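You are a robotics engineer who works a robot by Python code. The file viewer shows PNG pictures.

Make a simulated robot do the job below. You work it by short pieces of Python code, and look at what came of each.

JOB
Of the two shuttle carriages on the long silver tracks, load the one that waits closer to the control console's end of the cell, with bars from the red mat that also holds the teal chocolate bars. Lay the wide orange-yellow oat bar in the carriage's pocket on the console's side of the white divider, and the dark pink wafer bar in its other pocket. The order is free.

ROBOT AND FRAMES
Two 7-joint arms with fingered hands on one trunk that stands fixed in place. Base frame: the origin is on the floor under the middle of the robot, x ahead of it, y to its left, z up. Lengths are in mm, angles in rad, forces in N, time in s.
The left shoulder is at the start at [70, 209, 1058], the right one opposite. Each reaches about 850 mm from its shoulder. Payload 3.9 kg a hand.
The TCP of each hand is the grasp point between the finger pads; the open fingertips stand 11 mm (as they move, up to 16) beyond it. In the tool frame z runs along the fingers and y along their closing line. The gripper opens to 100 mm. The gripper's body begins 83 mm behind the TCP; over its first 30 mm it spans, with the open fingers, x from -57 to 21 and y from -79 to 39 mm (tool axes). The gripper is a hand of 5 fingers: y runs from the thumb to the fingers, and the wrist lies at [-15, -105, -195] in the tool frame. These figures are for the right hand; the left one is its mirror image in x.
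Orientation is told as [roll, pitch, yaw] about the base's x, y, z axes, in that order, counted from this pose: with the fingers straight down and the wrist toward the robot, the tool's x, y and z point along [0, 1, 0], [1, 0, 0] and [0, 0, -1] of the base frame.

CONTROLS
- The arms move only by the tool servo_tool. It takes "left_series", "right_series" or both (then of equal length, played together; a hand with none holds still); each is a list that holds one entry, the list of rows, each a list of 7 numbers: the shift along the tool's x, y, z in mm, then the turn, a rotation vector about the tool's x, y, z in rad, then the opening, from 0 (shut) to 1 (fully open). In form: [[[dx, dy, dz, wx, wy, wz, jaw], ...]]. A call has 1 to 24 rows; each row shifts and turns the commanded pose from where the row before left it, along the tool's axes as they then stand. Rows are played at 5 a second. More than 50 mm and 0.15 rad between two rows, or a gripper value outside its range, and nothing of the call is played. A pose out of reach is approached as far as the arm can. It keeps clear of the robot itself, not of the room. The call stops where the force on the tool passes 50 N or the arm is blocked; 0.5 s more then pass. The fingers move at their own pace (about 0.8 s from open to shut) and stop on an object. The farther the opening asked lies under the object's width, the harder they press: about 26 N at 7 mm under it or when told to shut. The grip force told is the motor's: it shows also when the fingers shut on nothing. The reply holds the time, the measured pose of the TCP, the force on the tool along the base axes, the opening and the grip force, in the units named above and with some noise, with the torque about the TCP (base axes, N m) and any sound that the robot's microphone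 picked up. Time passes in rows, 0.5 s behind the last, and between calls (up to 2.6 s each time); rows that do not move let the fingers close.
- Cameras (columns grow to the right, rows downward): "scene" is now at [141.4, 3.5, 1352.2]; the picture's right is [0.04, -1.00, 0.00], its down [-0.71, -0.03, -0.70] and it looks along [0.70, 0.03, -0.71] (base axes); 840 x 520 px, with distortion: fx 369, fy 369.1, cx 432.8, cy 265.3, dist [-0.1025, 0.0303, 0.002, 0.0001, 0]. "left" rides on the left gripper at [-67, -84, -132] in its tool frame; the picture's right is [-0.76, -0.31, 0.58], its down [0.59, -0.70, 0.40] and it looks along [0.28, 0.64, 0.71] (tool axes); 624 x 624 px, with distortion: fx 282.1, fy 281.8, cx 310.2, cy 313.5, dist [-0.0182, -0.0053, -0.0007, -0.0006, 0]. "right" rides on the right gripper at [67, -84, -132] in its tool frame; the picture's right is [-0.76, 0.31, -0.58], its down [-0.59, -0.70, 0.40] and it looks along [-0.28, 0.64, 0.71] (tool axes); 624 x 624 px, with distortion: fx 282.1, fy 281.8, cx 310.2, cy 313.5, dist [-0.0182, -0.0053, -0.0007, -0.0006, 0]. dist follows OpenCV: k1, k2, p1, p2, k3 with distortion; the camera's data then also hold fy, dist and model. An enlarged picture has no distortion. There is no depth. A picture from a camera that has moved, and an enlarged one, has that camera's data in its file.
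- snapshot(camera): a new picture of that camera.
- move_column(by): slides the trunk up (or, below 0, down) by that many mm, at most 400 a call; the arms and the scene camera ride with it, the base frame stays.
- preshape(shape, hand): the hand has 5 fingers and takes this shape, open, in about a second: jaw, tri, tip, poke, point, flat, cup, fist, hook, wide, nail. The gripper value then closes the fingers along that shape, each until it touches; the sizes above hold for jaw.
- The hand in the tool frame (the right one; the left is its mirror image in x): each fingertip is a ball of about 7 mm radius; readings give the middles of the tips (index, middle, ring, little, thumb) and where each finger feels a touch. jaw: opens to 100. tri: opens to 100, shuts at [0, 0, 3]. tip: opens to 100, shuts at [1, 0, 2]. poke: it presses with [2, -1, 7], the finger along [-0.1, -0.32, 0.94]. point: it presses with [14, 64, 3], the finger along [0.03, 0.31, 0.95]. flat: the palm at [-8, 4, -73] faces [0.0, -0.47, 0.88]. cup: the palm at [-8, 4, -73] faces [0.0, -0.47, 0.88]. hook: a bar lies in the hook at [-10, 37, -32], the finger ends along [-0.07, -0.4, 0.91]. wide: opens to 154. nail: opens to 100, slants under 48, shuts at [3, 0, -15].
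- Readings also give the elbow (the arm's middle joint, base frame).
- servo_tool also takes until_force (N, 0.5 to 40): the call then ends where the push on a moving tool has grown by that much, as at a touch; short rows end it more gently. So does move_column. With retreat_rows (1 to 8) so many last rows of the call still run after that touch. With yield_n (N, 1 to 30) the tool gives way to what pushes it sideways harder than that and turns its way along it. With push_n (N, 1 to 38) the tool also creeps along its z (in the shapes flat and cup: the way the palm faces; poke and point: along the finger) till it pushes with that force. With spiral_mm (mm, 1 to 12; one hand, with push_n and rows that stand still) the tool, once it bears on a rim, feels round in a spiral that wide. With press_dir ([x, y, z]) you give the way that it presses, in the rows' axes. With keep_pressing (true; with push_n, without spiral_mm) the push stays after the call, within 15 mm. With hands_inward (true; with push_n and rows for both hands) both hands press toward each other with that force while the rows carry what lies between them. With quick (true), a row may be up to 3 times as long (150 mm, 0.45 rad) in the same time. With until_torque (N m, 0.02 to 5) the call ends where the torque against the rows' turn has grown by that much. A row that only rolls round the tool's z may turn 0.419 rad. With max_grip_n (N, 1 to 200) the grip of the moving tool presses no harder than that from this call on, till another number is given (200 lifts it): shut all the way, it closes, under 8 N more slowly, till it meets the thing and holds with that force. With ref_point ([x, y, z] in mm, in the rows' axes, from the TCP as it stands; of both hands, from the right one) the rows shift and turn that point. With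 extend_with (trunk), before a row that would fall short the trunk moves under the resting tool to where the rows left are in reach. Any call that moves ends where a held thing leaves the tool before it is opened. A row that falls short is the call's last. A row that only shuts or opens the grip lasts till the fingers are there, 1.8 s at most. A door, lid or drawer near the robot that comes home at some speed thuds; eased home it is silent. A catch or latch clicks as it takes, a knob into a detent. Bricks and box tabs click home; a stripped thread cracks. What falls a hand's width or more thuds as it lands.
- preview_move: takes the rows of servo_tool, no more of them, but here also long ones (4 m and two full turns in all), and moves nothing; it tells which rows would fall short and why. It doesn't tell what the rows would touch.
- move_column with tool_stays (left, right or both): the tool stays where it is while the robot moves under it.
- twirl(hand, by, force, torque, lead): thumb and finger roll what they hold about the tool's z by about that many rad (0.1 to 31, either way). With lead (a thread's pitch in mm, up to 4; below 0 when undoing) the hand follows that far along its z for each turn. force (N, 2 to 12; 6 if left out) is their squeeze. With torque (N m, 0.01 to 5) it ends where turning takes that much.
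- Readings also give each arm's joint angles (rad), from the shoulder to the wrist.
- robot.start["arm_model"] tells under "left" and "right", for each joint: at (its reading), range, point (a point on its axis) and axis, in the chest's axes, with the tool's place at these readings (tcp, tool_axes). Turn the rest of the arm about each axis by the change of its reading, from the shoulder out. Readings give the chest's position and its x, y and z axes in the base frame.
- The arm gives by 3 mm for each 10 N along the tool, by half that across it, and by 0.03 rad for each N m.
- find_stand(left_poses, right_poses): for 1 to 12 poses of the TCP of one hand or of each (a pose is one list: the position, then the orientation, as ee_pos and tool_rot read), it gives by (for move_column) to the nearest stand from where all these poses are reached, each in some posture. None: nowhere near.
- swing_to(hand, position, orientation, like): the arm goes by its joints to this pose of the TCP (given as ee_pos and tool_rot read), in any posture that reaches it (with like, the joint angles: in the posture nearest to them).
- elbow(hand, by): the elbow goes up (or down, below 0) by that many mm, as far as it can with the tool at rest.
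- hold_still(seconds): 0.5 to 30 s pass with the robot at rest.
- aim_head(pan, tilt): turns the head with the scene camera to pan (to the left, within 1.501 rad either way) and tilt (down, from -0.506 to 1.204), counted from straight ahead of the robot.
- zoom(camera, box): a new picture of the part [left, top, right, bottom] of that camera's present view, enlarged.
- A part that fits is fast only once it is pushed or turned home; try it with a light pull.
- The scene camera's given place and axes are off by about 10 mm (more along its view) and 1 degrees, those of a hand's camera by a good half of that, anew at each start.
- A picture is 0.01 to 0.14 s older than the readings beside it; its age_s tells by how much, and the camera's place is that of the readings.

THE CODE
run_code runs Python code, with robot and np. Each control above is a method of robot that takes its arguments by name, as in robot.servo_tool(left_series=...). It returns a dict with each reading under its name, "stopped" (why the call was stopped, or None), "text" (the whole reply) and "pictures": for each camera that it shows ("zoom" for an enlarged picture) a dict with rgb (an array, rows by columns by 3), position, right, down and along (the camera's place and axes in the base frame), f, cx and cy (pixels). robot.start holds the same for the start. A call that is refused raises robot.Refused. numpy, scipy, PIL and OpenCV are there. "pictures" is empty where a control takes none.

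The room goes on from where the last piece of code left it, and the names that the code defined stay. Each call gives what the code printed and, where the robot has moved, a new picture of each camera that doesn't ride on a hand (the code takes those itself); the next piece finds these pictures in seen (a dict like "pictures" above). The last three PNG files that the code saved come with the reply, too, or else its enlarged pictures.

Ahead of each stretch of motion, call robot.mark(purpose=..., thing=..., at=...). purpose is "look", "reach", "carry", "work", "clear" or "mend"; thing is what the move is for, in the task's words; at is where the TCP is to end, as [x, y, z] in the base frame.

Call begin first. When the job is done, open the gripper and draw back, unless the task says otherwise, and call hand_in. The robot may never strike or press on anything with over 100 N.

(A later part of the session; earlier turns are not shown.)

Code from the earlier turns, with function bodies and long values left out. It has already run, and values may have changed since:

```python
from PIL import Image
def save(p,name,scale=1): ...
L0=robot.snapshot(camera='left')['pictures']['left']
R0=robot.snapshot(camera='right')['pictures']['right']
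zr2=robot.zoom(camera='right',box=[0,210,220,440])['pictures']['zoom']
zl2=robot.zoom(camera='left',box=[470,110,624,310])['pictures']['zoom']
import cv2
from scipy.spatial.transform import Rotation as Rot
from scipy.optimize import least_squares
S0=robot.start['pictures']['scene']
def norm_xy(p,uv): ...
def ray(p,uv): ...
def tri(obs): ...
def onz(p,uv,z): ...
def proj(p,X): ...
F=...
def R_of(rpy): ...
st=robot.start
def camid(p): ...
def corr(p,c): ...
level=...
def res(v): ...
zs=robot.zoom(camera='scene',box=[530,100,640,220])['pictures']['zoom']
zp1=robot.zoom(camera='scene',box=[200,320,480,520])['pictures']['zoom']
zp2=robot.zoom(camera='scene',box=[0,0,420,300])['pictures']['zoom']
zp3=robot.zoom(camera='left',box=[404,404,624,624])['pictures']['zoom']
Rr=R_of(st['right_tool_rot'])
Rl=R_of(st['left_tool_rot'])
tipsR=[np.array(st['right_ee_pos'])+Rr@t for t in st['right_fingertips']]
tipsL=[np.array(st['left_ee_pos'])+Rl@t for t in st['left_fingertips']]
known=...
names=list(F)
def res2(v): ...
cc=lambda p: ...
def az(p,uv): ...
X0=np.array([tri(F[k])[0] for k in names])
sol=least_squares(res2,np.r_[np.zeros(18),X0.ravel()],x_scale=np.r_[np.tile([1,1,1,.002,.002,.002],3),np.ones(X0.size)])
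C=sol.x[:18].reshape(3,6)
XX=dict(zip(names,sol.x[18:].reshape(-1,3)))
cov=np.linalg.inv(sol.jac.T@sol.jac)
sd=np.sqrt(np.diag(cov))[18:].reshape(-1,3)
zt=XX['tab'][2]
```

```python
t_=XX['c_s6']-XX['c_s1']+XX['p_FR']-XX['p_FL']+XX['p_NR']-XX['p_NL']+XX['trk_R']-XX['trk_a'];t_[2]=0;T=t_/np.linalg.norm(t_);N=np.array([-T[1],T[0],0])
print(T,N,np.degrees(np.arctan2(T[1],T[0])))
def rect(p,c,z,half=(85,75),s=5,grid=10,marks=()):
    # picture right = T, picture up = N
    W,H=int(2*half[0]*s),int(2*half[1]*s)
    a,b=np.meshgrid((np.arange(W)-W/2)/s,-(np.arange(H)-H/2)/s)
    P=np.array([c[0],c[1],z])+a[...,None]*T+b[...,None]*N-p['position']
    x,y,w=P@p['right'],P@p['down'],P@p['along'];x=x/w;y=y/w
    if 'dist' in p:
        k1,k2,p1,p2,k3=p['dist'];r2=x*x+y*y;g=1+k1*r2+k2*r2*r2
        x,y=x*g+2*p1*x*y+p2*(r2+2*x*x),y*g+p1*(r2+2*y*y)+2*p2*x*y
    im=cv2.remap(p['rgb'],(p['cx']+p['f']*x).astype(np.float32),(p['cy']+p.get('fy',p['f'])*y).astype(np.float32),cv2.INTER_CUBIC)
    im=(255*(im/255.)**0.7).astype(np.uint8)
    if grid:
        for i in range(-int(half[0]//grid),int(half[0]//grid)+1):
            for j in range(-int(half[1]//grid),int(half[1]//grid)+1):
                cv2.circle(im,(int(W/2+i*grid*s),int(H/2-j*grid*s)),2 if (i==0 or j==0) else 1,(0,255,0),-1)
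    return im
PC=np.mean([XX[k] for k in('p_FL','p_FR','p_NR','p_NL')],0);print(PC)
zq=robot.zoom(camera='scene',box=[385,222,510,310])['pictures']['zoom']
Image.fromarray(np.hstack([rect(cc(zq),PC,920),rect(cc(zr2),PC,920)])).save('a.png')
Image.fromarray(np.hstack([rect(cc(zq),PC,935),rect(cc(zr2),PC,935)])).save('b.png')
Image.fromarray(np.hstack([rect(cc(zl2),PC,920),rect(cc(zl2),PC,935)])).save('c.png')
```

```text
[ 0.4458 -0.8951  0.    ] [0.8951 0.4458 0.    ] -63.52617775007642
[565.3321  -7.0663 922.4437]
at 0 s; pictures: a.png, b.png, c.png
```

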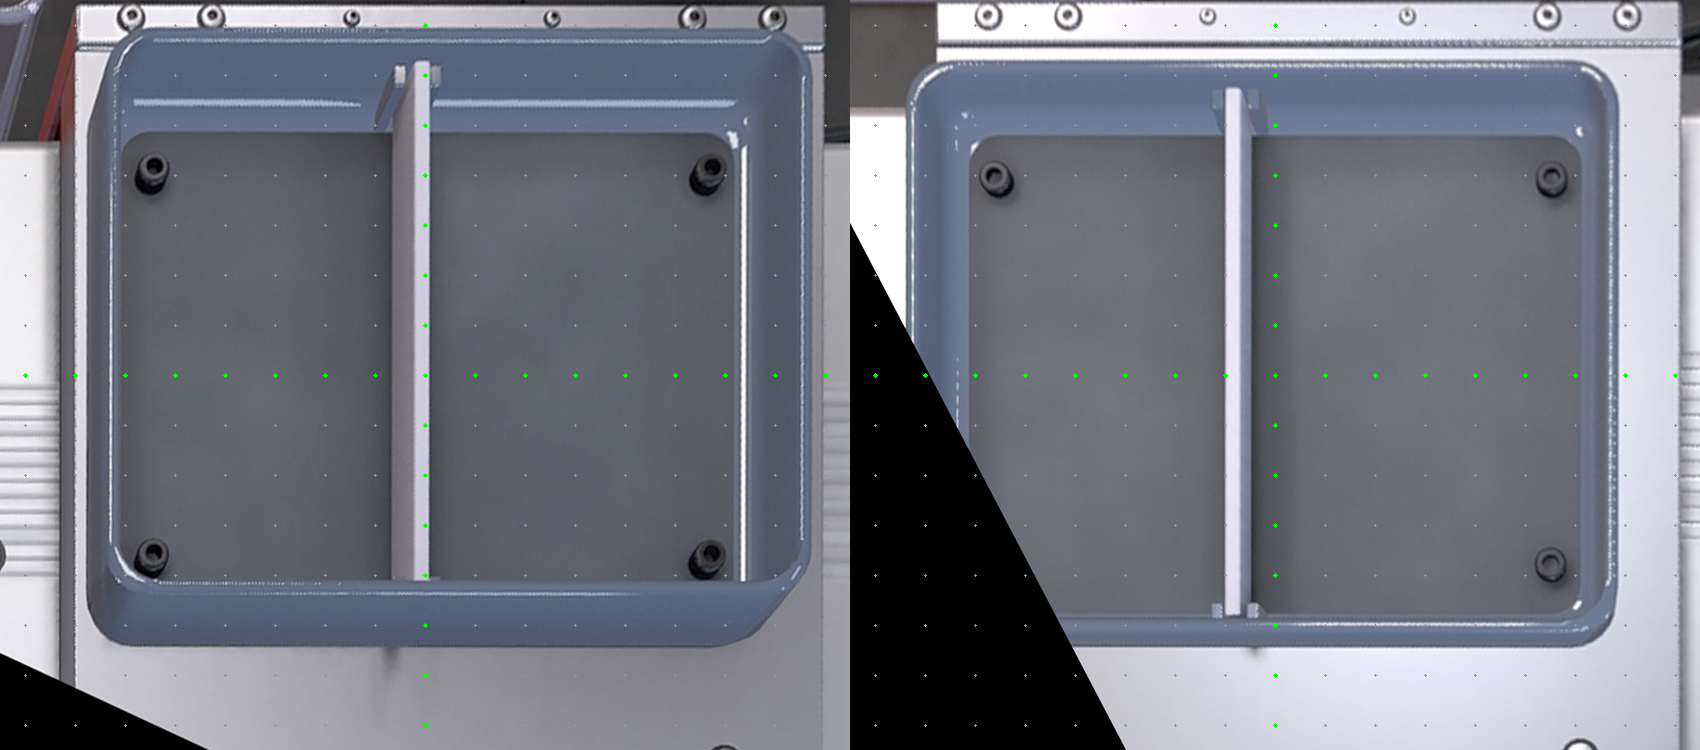

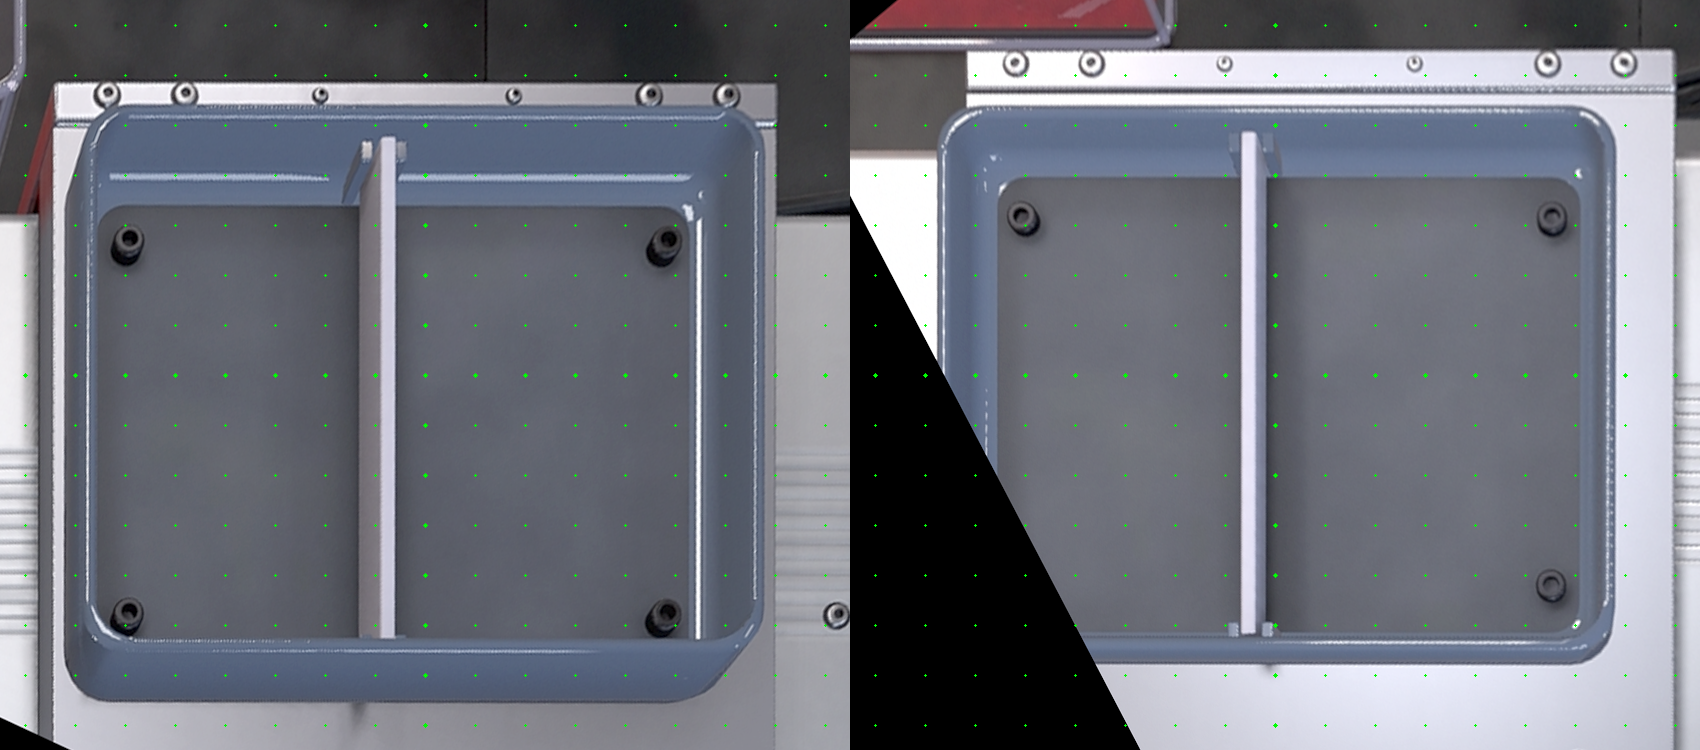

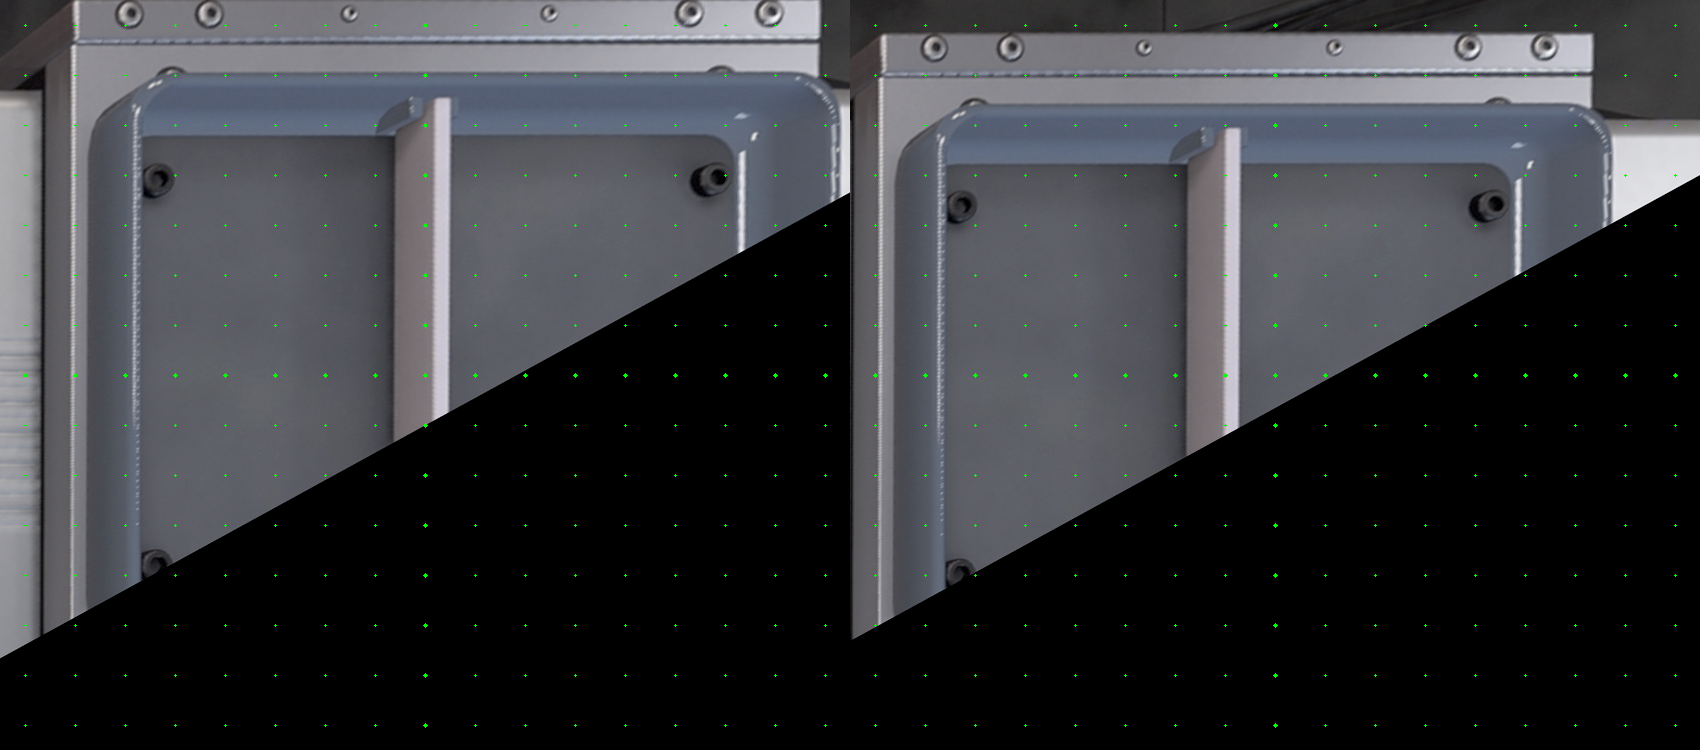

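```python
OC=np.mean([XX[k] for k in('oat_FL','oat_FR','oat_NR','oat_NL')],0);KC=np.mean([XX[k] for k in('pk_FL','pk_FR','pk_NR','pk_NL')],0);print(OC,KC)
BC=(OC+KC)/2
zs1=robot.zoom(camera='scene',box=[285,205,395,290])['pictures']['zoom']
zl1=robot.zoom(camera='left',box=[345,215,455,325])['pictures']['zoom']
zr1=robot.zoom(camera='right',box=[0,110,120,230])['pictures']['zoom']
save(zs1,'a.png')
Image.fromarray(np.hstack([zl1['rgb'],zr1['rgb']])).save('b.png')
Image.fromarray(np.hstack([rect(cc(p),BC,813,half=(75,85),s=4) for p in (zs1,zl1,zr1)])).save('c.png')
print(BC)
```

```text
[697.1593 255.7855 814.2755] [734.8421 200.7046 812.3587]
[716.0007 228.2451 813.3171]
at 0 s; pictures: a.png, b.png, c.png
```

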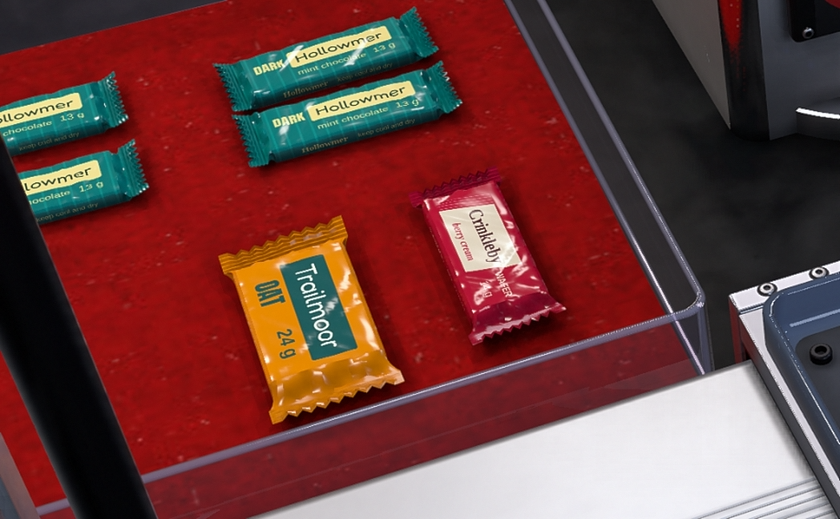

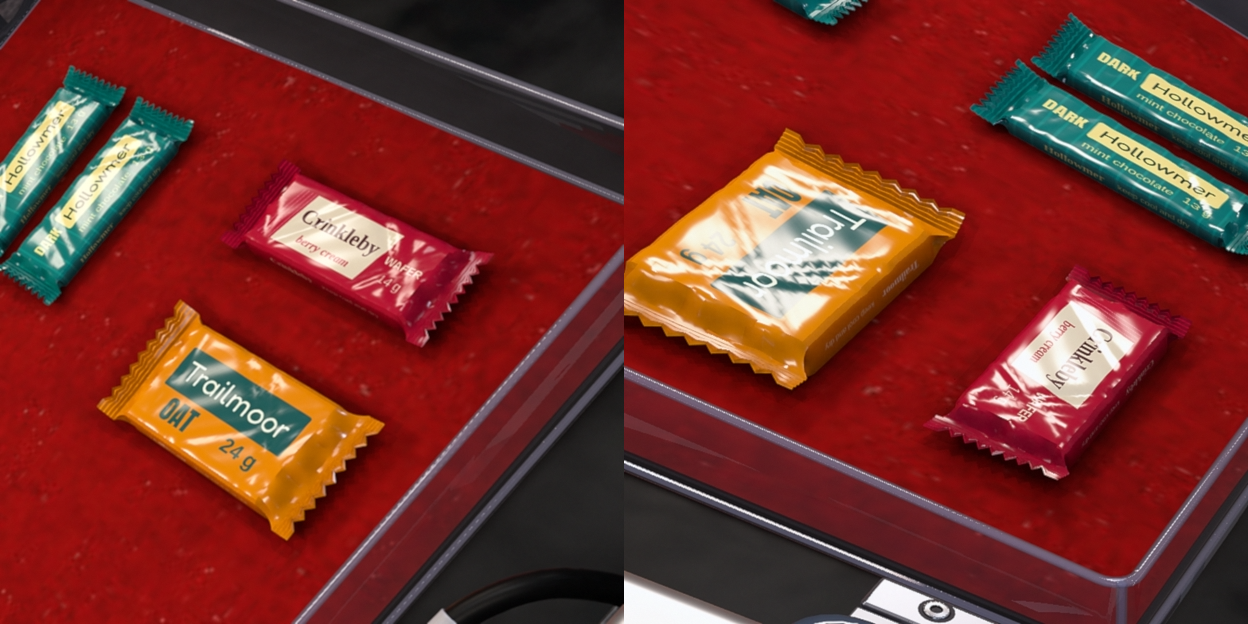

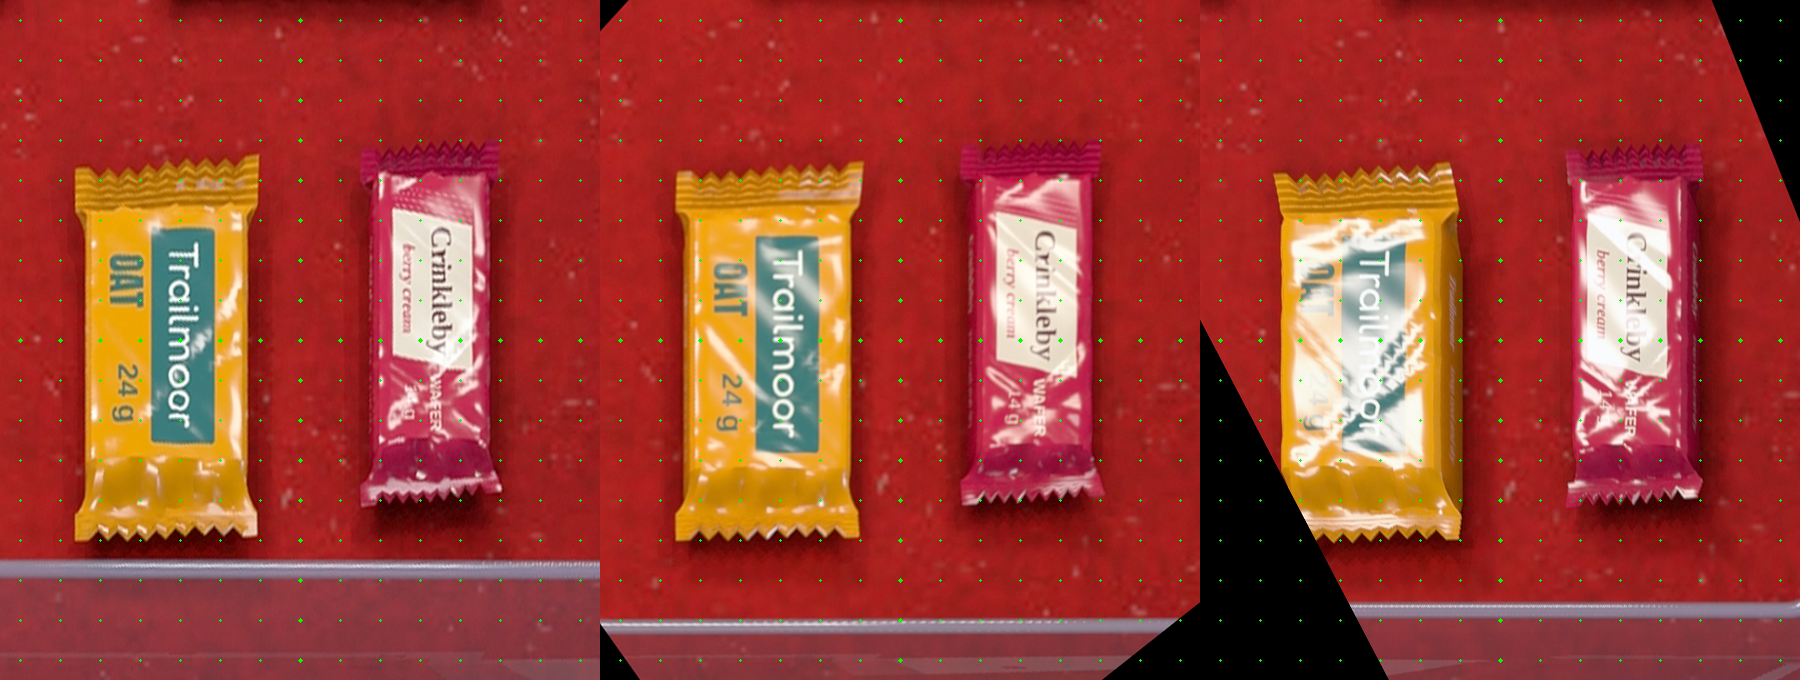

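```python
# heights by plane sweep (NCC between rectified views)
def ncc_z(ps,c,half,zs_):
    out=[]
    for z in zs_:
        ims=[cv2.cvtColor(rect(p,c,z,half=half,s=3,grid=0),cv2.COLOR_RGB2GRAY).astype(float) for p in ps]
        ims=[cv2.GaussianBlur(i,(0,0),1.2)-cv2.GaussianBlur(i,(0,0),6) for i in ims]
        out.append(np.mean([np.corrcoef(ims[a].ravel(),ims[b].ravel())[0,1] for a in range(len(ps)) for b in range(a)]))
    i=int(np.argmax(out));return zs_[i],round(out[i],2)
ps=[cc(zs1),cc(zl1),cc(zr1)];Z=np.arange(795,830,.5)
print('mat',ncc_z(ps,BC+65*N-20*T,(40,12),Z),ncc_z(ps,BC+3*T+10*N,(7,35),Z),ncc_z(ps,BC+62*T,(7,40),Z))
print('oat top',ncc_z(ps[:2],BC-33*T,(16,24),Z),ncc_z(ps,BC-33*T+10*N,(16,15),Z),'pink top',ncc_z(ps,BC+32.5*T+10*N,(11,22),Z))
AM=st['arm_model']
def fk(h,q,chest=None):
    m=AM[h];chest=np.array(st['chest position'] if chest is None else chest)
    Rm=np.eye(3);t=np.zeros(3);pts=[];axs=[]
    for i in range(7):
        p=np.array(m['point'][i]);a=np.array(m['axis'][i]);a=a/np.linalg.norm(a)
        pts.append(Rm@p+t+chest);axs.append(Rm@a)
        Ri=Rot.from_rotvec(a*(q[i]-m['at'][i])).as_matrix()
        t=Rm@(p-Ri@p)+t;Rm=Rm@Ri
    return Rm@np.array(m['tcp'])+t+chest,Rm@np.array(m['tool_axes']).T,np.array(pts),np.array(axs)
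_,_,pts,_=fk('right',st['right_joint angles'])
im=cv2.resize(S0['rgb'],None,fx=2,fy=2,interpolation=cv2.INTER_CUBIC)
Sc=cc(S0)
for s in np.linspace(0.35,1,8):
    P=pts[3]+(pts[5]-pts[3])*s;v=P-Sc['position'];w=np.cross(v,pts[5]-pts[3]);w/=np.linalg.norm(w)
    for r in range(-70,71,10):
        cv2.circle(im,tuple(int(2*a) for a in proj(Sc,P+r*w)),3 if r%50==0 else 1,(255,0,0) if r else (0,255,0),-1)
Image.fromarray(im[:450,1050:]).resize((1260,900)).save('a.png')
for uv in[(368,153),(392,186),(452,170),(421,141)]: print('box',onz(Sc,uv,905).round(0))
print('boxtop',tri([(Sc,(392,186)),(cc(R0),(272/1.5,238/1.5)),(cc(L0),(625/1.5,248/1.5))]))
def Rgrasp(tilt,yaw_off=0.):
    R=R_of([0,0,np.arctan2(T[1],T[0])+yaw_off]);return R@Rot.from_rotvec([0,tilt,0]).as_matrix()
print(Rgrasp(.17))
def rows_from(p,R,way):
    rows=[]
    for P,Q,j in way:
        rows.append(list(map(float,np.r_[R.T@(P-p),Rot.from_matrix(R.T@Q).as_rotvec(),j])));p,R=P,Q
    return rows
pl=np.array(st['left_ee_pos'])
oat=BC-33*T-3*N;pink=BC+32.5*T+4*N
r=robot.preview_move(left_series=[rows_from(pl,Rl,[(oat+[0,0,100],Rgrasp(.12),.6),(oat,Rgrasp(.12),.6),(oat+[0,0,160],Rgrasp(.12),.6),(PC-34*T+[0,0,50],Rgrasp(.12),.6),(PC-34*T+[0,0,15],Rgrasp(.12),.6),(pink+[0,0,160],Rgrasp(.2),.6),(pink,Rgrasp(.2),.6),(pink+[0,0,160],Rgrasp(.2),.6),(PC+30*T+[0,0,50],Rgrasp(.2),.6),(PC+30*T+[0,0,10],Rgrasp(.2),.6)])])
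print(r)
```

```text
mat (np.float64(803.5), np.float64(0.3)) (np.float64(803.5), np.float64(0.74)) (np.float64(803.5), np.float64(0.74))
oat top (np.float64(818.5), np.float64(0.73)) (np.float64(818.0), np.float64(0.29)) pink top (np.float64(816.0), np.float64(0.5))
box [981. 188. 905.]
box [831. 111. 905.]
box [902. -22. 905.]
box [1048.   58.  905.]
boxtop (array([816.7817, 113.2182, 912.0749]), [4.7, 1.8, 3.3])
[[ 0.8822  0.4458  0.1514]
 [ 0.4394 -0.8951  0.0754]
 [ 0.1692  0.     -0.9856]]
{'stopped': None, 'text': 'left hand would fall short: row 1, 2, 3, 4, 5, 6, 7, 8, 9, 10 (row 1: joint 1, 7 at its end (1 is at the shoulder); short by 239.0 mm and 0.96 rad; another posture of the arm reaches the last pose; with extend_with the robot looks for a place from which the rows are in reach)\nleft fingertips at the last pose, as now bent (base frame): [[597.0, -86.0, 932.0], [613.0, -80.0, 932.0], [628.0, -74.0, 939.0], [635.0, -65.0, 962.0], [552.0, 18.0, 930.0]]', 'left hand would fall short': 'row 1, 2, 3, 4, 5, 6, 7, 8, 9, 10 (row 1: joint 1, 7 at its end (1 is at the shoulder); short by 239.0 mm and 0.96 rad; another posture of the arm reaches the last pose; with extend_with the robot looks for a place from which the rows are in reach)', 'left fingertips at the last pose, as now bent (base frame)': [[597.0, -86.0, 932.0], [613.0, -80.0, 932.0], [628.0, -74.0, 939.0], [635.0, -65.0, 962.0], [552.0, 18.0, 930.0]], 'pictures': {}}
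at 0 s; pictures: scene, a.png
```

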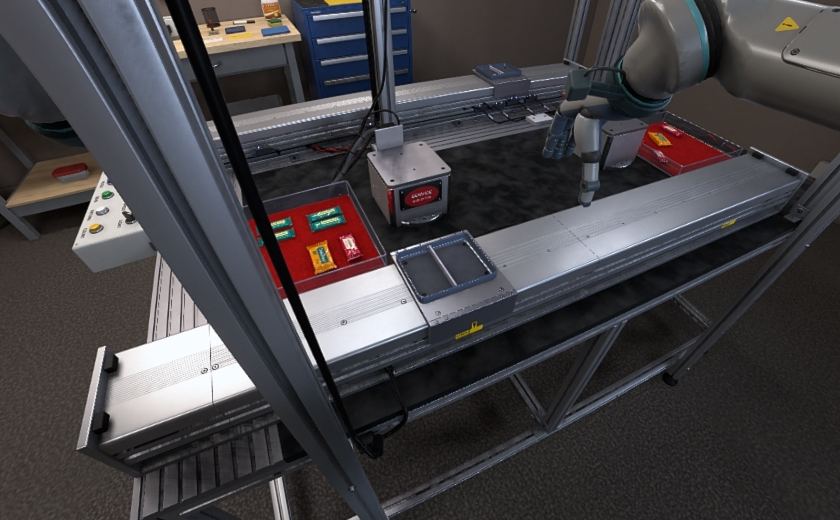

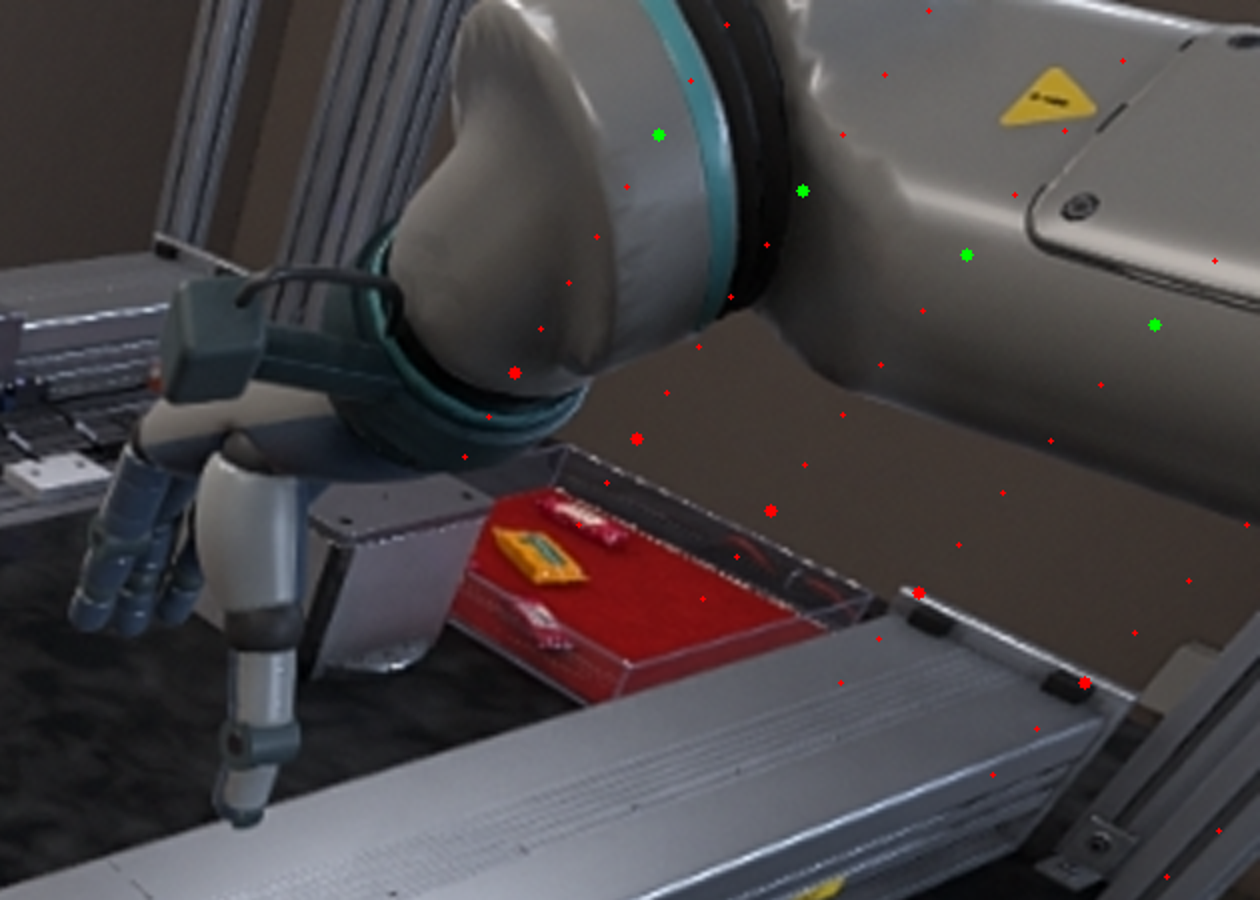

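```python
rng=np.array(AM['left']['range']);q0=np.array(st['left_joint angles'])
def segd(a,b,c):
    a,b=a[:2],b[:2];c=np.array(c);s=np.clip((c-a)@(b-a)/max((b-a)@(b-a),1e-9),0,1);return np.linalg.norm(a+s*(b-a)-c)
OBS=[((303,159),0),((321,123),0),((265,140),0),((283,104),0),((341,130),6)]
def clear(q,chest=None):
    P,R,pts,_=fk('left',q,chest)
    segs=[(pts[1],pts[3],60),(pts[3],pts[5],52),(pts[5],P+R@[10,-30,-100],52),(P+R@[-67,-84,-132],P+R@[-67,-84,-132],30)]
    return min(segd(a,b,c)-r-rr for a,b,r in segs for c,rr in OBS)
def swivel(pts):
    u=pts[5]-pts[1];u/=np.linalg.norm(u);l=np.cross([0,0,1],u);l/=np.linalg.norm(l);up=np.cross(u,l);e=pts[3]-pts[1]
    return np.arctan2(e@up,e@l)
def ik(P,R,qs,sw=None,chest=None,bounded=True):
    def f(q):
        p,r,pts,_=fk('left',q,chest);e=list((p-P))+list(200*Rot.from_matrix(R.T@r).as_rotvec())
        if sw is not None:e.append(100*((swivel(pts)-sw+np.pi)%(2*np.pi)-np.pi))
        else: e+=list(.3*(q-qs))
        return e
    s=least_squares(f,np.clip(qs,rng[:,0]+1e-4,rng[:,1]-1e-4),bounds=(rng[:,0],rng[:,1])) if bounded else least_squares(f,qs)
    return s.x,np.linalg.norm(s.fun[:6])+(abs(s.fun[6]) if sw is not None else 0)
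print('now swivel',swivel(fk('left',q0)[2]),clear(q0))
poses={'oat':(oat,Rgrasp(.15)),'oat_hi':(oat+[0,0,150],Rgrasp(.15)),'pocketL':(PC-34*T+[0,0,20],Rgrasp(.15)),'pink':(pink,Rgrasp(.22)),'pocketR':(PC+30*T+[0,0,10],Rgrasp(.22))}
np.set_printoptions(precision=2)
for k,(P,R) in poses.items():
    for sw in(-.9,-.45,0,.45,.9):
        q,e=ik(P,R,np.array([1.8,.6,1.2,1.2,1.3,1.5,-3.5]),sw,bounded=False)
        print(k,sw,q,round(e,1),'clear',round(clear(q)),fk('left',q)[2][3].round(0))
```

```text
now swivel 0.0939562762929718 34.012756401503594
oat -0.9 [ 1.03  0.51  2.66  0.92  0.7   1.65 -4.75] 0.0 clear 93 [306. 336. 949.]
oat -0.45 [ 1.2   0.67  2.17  0.92  1.19  1.42 -4.63] 0.0 clear 107 [302. 367. 987.]
oat 0 [ 1.47  0.73  1.6   0.92  1.7   1.2  -4.6 ] 0.0 clear 110 [ 304.  379. 1036.]
oat 0.45 [ 1.74  0.68  1.02  0.92  2.25  1.03 -4.69] 0.0 clear 105 [ 310.  369. 1084.]
oat 0.9 [ 1.92  0.52  0.53  0.92  2.84  0.96 -4.9 ] 0.0 clear 91 [ 321.  340. 1123.]
oat_hi -0.9 [ 1.34  0.51  2.58  0.86  0.63  1.92 -4.76] 0.0 clear 88 [ 328.  336. 1024.]
oat_hi -0.45 [ 1.52  0.65  2.08  0.86  1.15  1.69 -4.63] 0.0 clear 102 [ 316.  363. 1060.]
oat_hi 0 [ 1.77  0.7   1.52  0.86  1.67  1.47 -4.6 ] 0.0 clear 107 [ 306.  371. 1104.]
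oat_hi 0.45 [ 2.01  0.63  0.97  0.86  2.19  1.31 -4.67] 0.0 clear 104 [ 301.  359. 1148.]
oat_hi 0.9 [ 2.17  0.48  0.48  0.86  2.71  1.24 -4.83] 0.0 clear 91 [ 302.  330. 1184.]
pocketL -0.9 [ 0.95  0.36  2.57  1.79  0.32  2.04 -4.09] 0.0 clear 36 [309. 296. 920.]
pocketL -0.45 [ 1.25  0.63  2.18  1.79  0.82  1.63 -3.76] 0.0 clear 52 [310. 360. 996.]
pocketL 0 [ 1.71  0.76  1.63  1.79  1.27  1.22 -3.57] 0.0 clear 53 [ 298.  385. 1092.]
pocketL 0.45 [ 2.19  0.67  1.05  1.79  1.76  0.84 -3.55] 0.0 clear 45 [ 276.  368. 1187.]
pocketL 0.9 [ 2.52  0.42  0.63  1.79  2.47  0.55 -3.85] 0.0 clear 22 [ 248.  310. 1264.]
pink -0.9 [ 1.12  0.38  2.57  0.81  0.7   1.5  -4.68] 0.0 clear 65 [328. 300. 961.]
pink -0.45 [ 1.27  0.51  2.1   0.81  1.17  1.3  -4.56] 0.0 clear 82 [327. 327. 994.]
pink 0 [ 1.48  0.56  1.58  0.81  1.68  1.11 -4.53] 0.0 clear 87 [ 329.  336. 1035.]
pink 0.45 [ 1.69  0.51  1.07  0.81  2.23  0.95 -4.62] 0.0 clear 81 [ 334.  327. 1076.]
pink 0.9 [ 1.84  0.38  0.59  0.81  2.82  0.88 -4.81] 0.0 clear 63 [ 340.  302. 1109.]
pocketR -0.9 [ 1.01  0.21  2.47  1.65  0.23  1.92 -4.04] 0.0 clear 11 [325. 252. 927.]
pocketR -0.45 [ 1.29  0.45  2.1   1.65  0.7   1.58 -3.72] 0.0 clear 36 [335. 310. 999.]
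pocketR 0 [ 1.68  0.55  1.63  1.65  1.13  1.21 -3.5 ] 0.0 clear 40 [ 330.  334. 1088.]
pocketR 0.45 [ 2.07  0.48  1.15  1.65  1.6   0.84 -3.42] 0.0 clear 28 [ 311.  319. 1177.]
pocketR 0.9 [ 2.38  0.28  0.75  1.65  2.25  0.53 -3.61] 0.0 clear -1 [ 281.  268. 1248.]
at 0 s; pictures: none, as the robot has not moved
```

```python
hand_pts=[([0,-58,3],12),([-6,56,0],12),([28,58,0],12),([43,54,-21],12),([0,-55,-50],22),([15,45,-60],35),([15,-20,-100],50),([-67,-84,-132],32),([15,-70,-150],55)]
def report(qa,qb,n=11):
    Pa=fk('left',qa)[0];Pb=fk('left',qb)[0]
    for s in np.linspace(0,1,n):
        q=qa+(qb-qa)*s;P,R,pts,_=fk('left',q)
        hp=[(P+R@np.array(a),r) for a,r in hand_pts]
        hc=min(np.linalg.norm(a[:2]-np.array(c))-r-rr for a,r in hp for c,rr in OBS)
        u=(Pb-Pa)/np.linalg.norm(Pb-Pa)
        print(round(s,1),P.round(0),'dev',round(np.linalg.norm(np.cross(P-Pa,u))),'arm',round(clear(q)),'hand',round(hc),'lowz',round(min(a[2]-r for a,r in hp)),'topz',round(max(a[2]+r for a,r in hp)),'elb',pts[3].round(0))
H1=oat+[0,0,130]
qh,e=ik(H1,Rgrasp(.15),np.array([1.8,.6,1.2,1.2,1.3,1.5,-4.5]),0.05,bounded=False)
qA=qh.copy();qA[6]+=2*np.pi
qB=qh.copy();qB[4]-=np.pi;qB[5]*=-1;qB[6]+=np.pi
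qB,e=ik(H1,Rgrasp(.15),qB,0.05);print(qA,qB,e)
report(q0,qA);print();report(q0,qB)
def rpy(R): return Rot.from_matrix(R@np.array([[0,1,0],[1,0,0],[0,0,-1.]])).as_euler('xyz')
print(rpy(Rgrasp(.15)),R_of(rpy(Rgrasp(.15)))-Rgrasp(.15))
```

```text
[1.76 0.71 1.47 0.89 1.73 1.41 1.69] [ 1.76  0.71  1.46  0.89 -0.61 -1.41 -0.64] 2.7222648511793424e-13
0.0 [ 456.  265. 1124.] dev 0 arm 34 hand 32 lowz 1109 topz 1329 elb [ 121.  467. 1179.]
0.1 [ 490.  251. 1130.] dev 28 arm 85 hand 86 lowz 1103 topz 1331 elb [ 138.  461. 1185.]
0.2 [ 529.  244. 1135.] dev 56 arm 109 hand 122 lowz 1090 topz 1334 elb [ 156.  453. 1189.]
0.3 [ 569.  243. 1137.] dev 80 arm 131 hand 144 lowz 1077 topz 1336 elb [ 176.  445. 1189.]
0.4 [ 607.  249. 1132.] dev 97 arm 144 hand 168 lowz 1064 topz 1320 elb [ 196.  436. 1186.]
0.5 [ 640.  260. 1117.] dev 105 arm 140 hand 193 lowz 1051 topz 1297 elb [ 217.  427. 1180.]
0.6 [ 666.  271. 1093.] dev 101 arm 135 hand 218 lowz 1031 topz 1278 elb [ 237.  418. 1171.]
0.7 [ 683.  278. 1061.] dev 87 arm 129 hand 243 lowz 1006 topz 1253 elb [ 257.  408. 1158.]
0.8 [ 692.  278. 1022.] dev 63 arm 123 hand 267 lowz 982 topz 1224 elb [ 275.  397. 1141.]
0.9 [696. 271. 982.] dev 33 arm 116 hand 268 lowz 957 topz 1189 elb [ 291.  386. 1122.]
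1.0 [699. 256. 943.] dev 0 arm 109 hand 255 lowz 928 topz 1149 elb [ 304.  375. 1100.]

0.0 [ 456.  265. 1124.] dev 0 arm 34 hand 32 lowz 1109 topz 1329 elb [ 121.  467. 1179.]
0.1 [ 548.  289. 1176.] dev 100 arm 85 hand 85 lowz 1142 topz 1347 elb [ 138.  461. 1185.]
0.2 [ 618.  301. 1237.] dev 192 arm 109 hand 128 lowz 1187 topz 1364 elb [ 156.  453. 1189.]
0.3 [ 667.  295. 1291.] dev 262 arm 131 hand 158 lowz 1230 topz 1396 elb [ 176.  445. 1189.]
0.4 [ 699.  270. 1325.] dev 306 arm 144 hand 178 lowz 1259 topz 1425 elb [ 196.  436. 1186.]
0.5 [ 719.  235. 1327.] dev 321 arm 140 hand 192 lowz 1250 topz 1425 elb [ 217.  427. 1180.]
0.6 [ 732.  200. 1293.] dev 307 arm 135 hand 204 lowz 1215 topz 1394 elb [ 237.  418. 1171.]
0.7 [ 740.  177. 1227.] dev 265 arm 129 hand 217 lowz 1168 topz 1333 elb [ 257.  407. 1158.]
0.8 [ 739.  177. 1137.] dev 197 arm 123 hand 229 lowz 1087 topz 1261 elb [ 275.  397. 1141.]
0.9 [ 727.  204. 1037.] dev 106 arm 116 hand 242 lowz 1003 topz 1207 elb [ 291.  386. 1122.]
1.0 [699. 256. 943.] dev 0 arm 109 hand 255 lowz 928 topz 1149 elb [ 304.  375. 1100.]
[ 0.15  0.   -1.11] [[-0. -0. -0.]
 [-0.  0. -0.]
 [-0.  0.  0.]]
at 0 s; pictures: none, as the robot has not moved
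```

```python
RO=Rgrasp(.12)
H1=np.array([oat[0],oat[1],930.])
qA,e=ik(H1,RO,qA,0.0);print(qA,e)
robot.mark(purpose='reach',thing='wide orange-yellow oat bar',at=[float(oat[0]),float(oat[1]),815.])
r=robot.preshape(shape='tri',hand='left');print(r['left_fingertips'],r['left_finger_gap'])
r=robot.swing_to(hand='left',position=list(map(float,H1)),orientation=list(map(float,rpy(RO))),like=list(map(float,qA)))
print(r['text'])
L1=robot.snapshot(camera='left')['pictures']['left'];save(L1,'L1.png',1.5);r1=r
print(clear(np.array(r['left_joint angles']),r['chest position']))
```

```text
[1.7  0.7  1.54 0.85 1.68 1.45 1.67] 3.4227142394685093e-13
[[-9.1, 55.4, -0.4], [8.9, 57.0, 3.6], [24.0, -16.8, -34.7], [35.1, -14.5, -40.5], [1.2, -57.5, 3.1]] 99.8
time: 6.1
left_ee_pos: [699.4, 255.6, 930.8]
left_tool_rot: [0.114, -0.002, -1.106]
left_wrist_force: [-0.5, -0.7, 0.3]
left_moment: [0.0, -0.02, -0.01]
left_finger_gap: 99.8
left_grasp_force: 0.1
left_shape: tri
left_fingertips: [[-9.1, 55.4, -0.4], [8.9, 57.0, 3.6], [24.1, -16.5, -40.8], [34.8, -15.8, -47.9], [1.2, -57.5, 3.1]]
left_joint angles: [1.716, 0.688, 1.506, 0.84, 1.709, 1.443, 1.667]
left_elbow: [307.2, 369.9, 1091.1]
right_ee_pos: [575.4, -166.1, 1096.5]
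right_tool_rot: [-0.001, -0.001, 0.175]
right_wrist_force: [0.3, -0.1, 0.4]
right_moment: [0.02, 0.02, 0.01]
right_finger_gap: 100.0
right_grasp_force: 0.0
right_shape: jaw
right_fingertips: [[6.3, 54.7, -0.5], [-11.0, 57.6, 3.8], [-28.1, 57.4, -0.1], [-43.1, 52.7, -21.0], [0.2, -58.3, 3.8]]
right_joint angles: [2.681, 0.71, 0.789, 1.662, 1.672, 1.222, -2.934]
right_elbow: [194.5, -382.3, 1257.2]
trunk travel left (down, up): [-700.0, 140.0]
chest position: [0.3, 0.2, 1059.0]
chest axes: [[1.0, 0.0, 0.0001], [0.0, 1.0, 0.0], [-0.0001, 0.0, 1.0]]
head pan, tilt: [0.038, 0.794]
105.57637529088771
at 6 s; pictures: scene, L1.png
```

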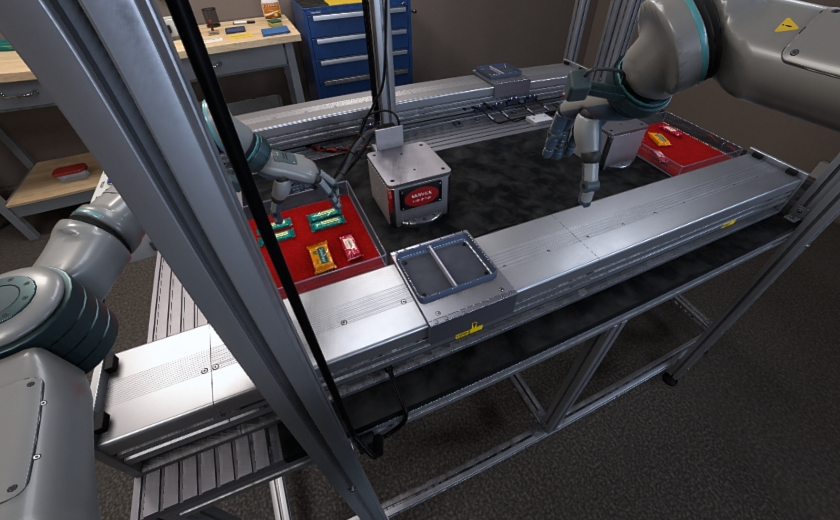

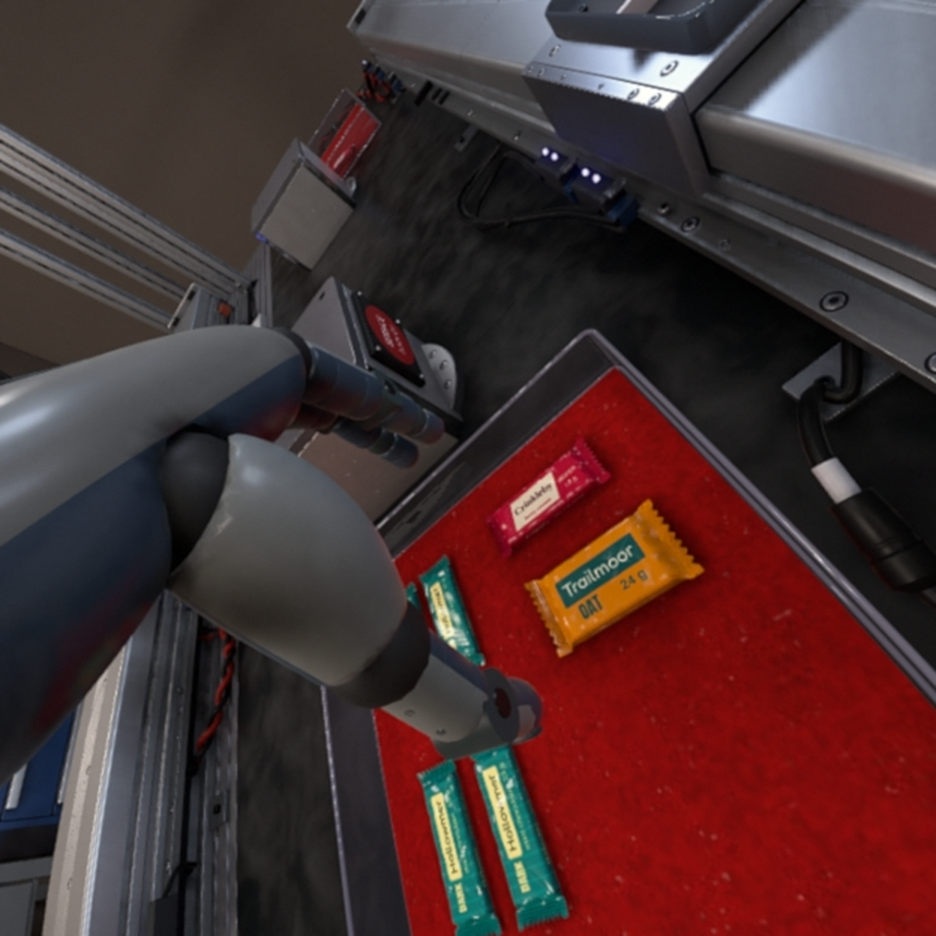

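```python
za=robot.zoom(camera='left',box=[310,280,480,450])['pictures']['zoom'];save(za,'a.png',1.5)
zb=robot.zoom(camera='left',box=[330,0,500,110])['pictures']['zoom'];save(zb,'b.png',1.5)
zc=robot.zoom(camera='scene',box=[240,140,380,240])['pictures']['zoom']
def camR(p): return np.array([p['right'],p['down'],p['along']]).T
def corrL(p,c):
    M=camR(p)@camR(L0).T
    return corr(p,np.r_[M@c[:3],M@c[3:]])
im=zc['rgb'].copy();R1=R_of(r1['left_tool_rot'])
for t in r1['left_fingertips']:
    P=np.array(r1['left_ee_pos'])+R1@t
    cv2.circle(im,tuple(int(a) for a in proj(corr(zc,C[0]),P)),2,(0,255,0),-1)
Image.fromarray(im).save('c.png')
for k in names:
    if k[:2] in('oa','pk'): print(k,(proj(corrL(za,C[1]),XX[k])*1.5).round(0))
    if k[:3] in('c_s',): print(k,(proj(corrL(zb,C[1]),XX[k])*1.5).round(0))
for k in('tray_NRtop','base1','base2'):print(k,proj(corrL(L1,C[1]),XX[k])*1.5)
print(zc['position'])
```

```text
c_s1 [526. 572.]
c_s2 [455. 553.]
c_s3 [348. 526.]
c_s4 [221. 494.]
c_s5 [148. 475.]
c_s6 [112. 464.]
oat_FL [309. 865.]
oat_FR [184. 605.]
oat_NR [624. 307.]
oat_NL [822. 553.]
pk_FL [116. 504.]
pk_FR [ 53. 372.]
pk_NR [388.  83.]
pk_NL [493. 216.]
tray_NRtop [580.8  335.03]
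base1 [444.18 388.48]
base2 [440.39 369.18]
[ 141.2    3.5 1352.7]
at 6 s; pictures: a.png, b.png, c.png
```

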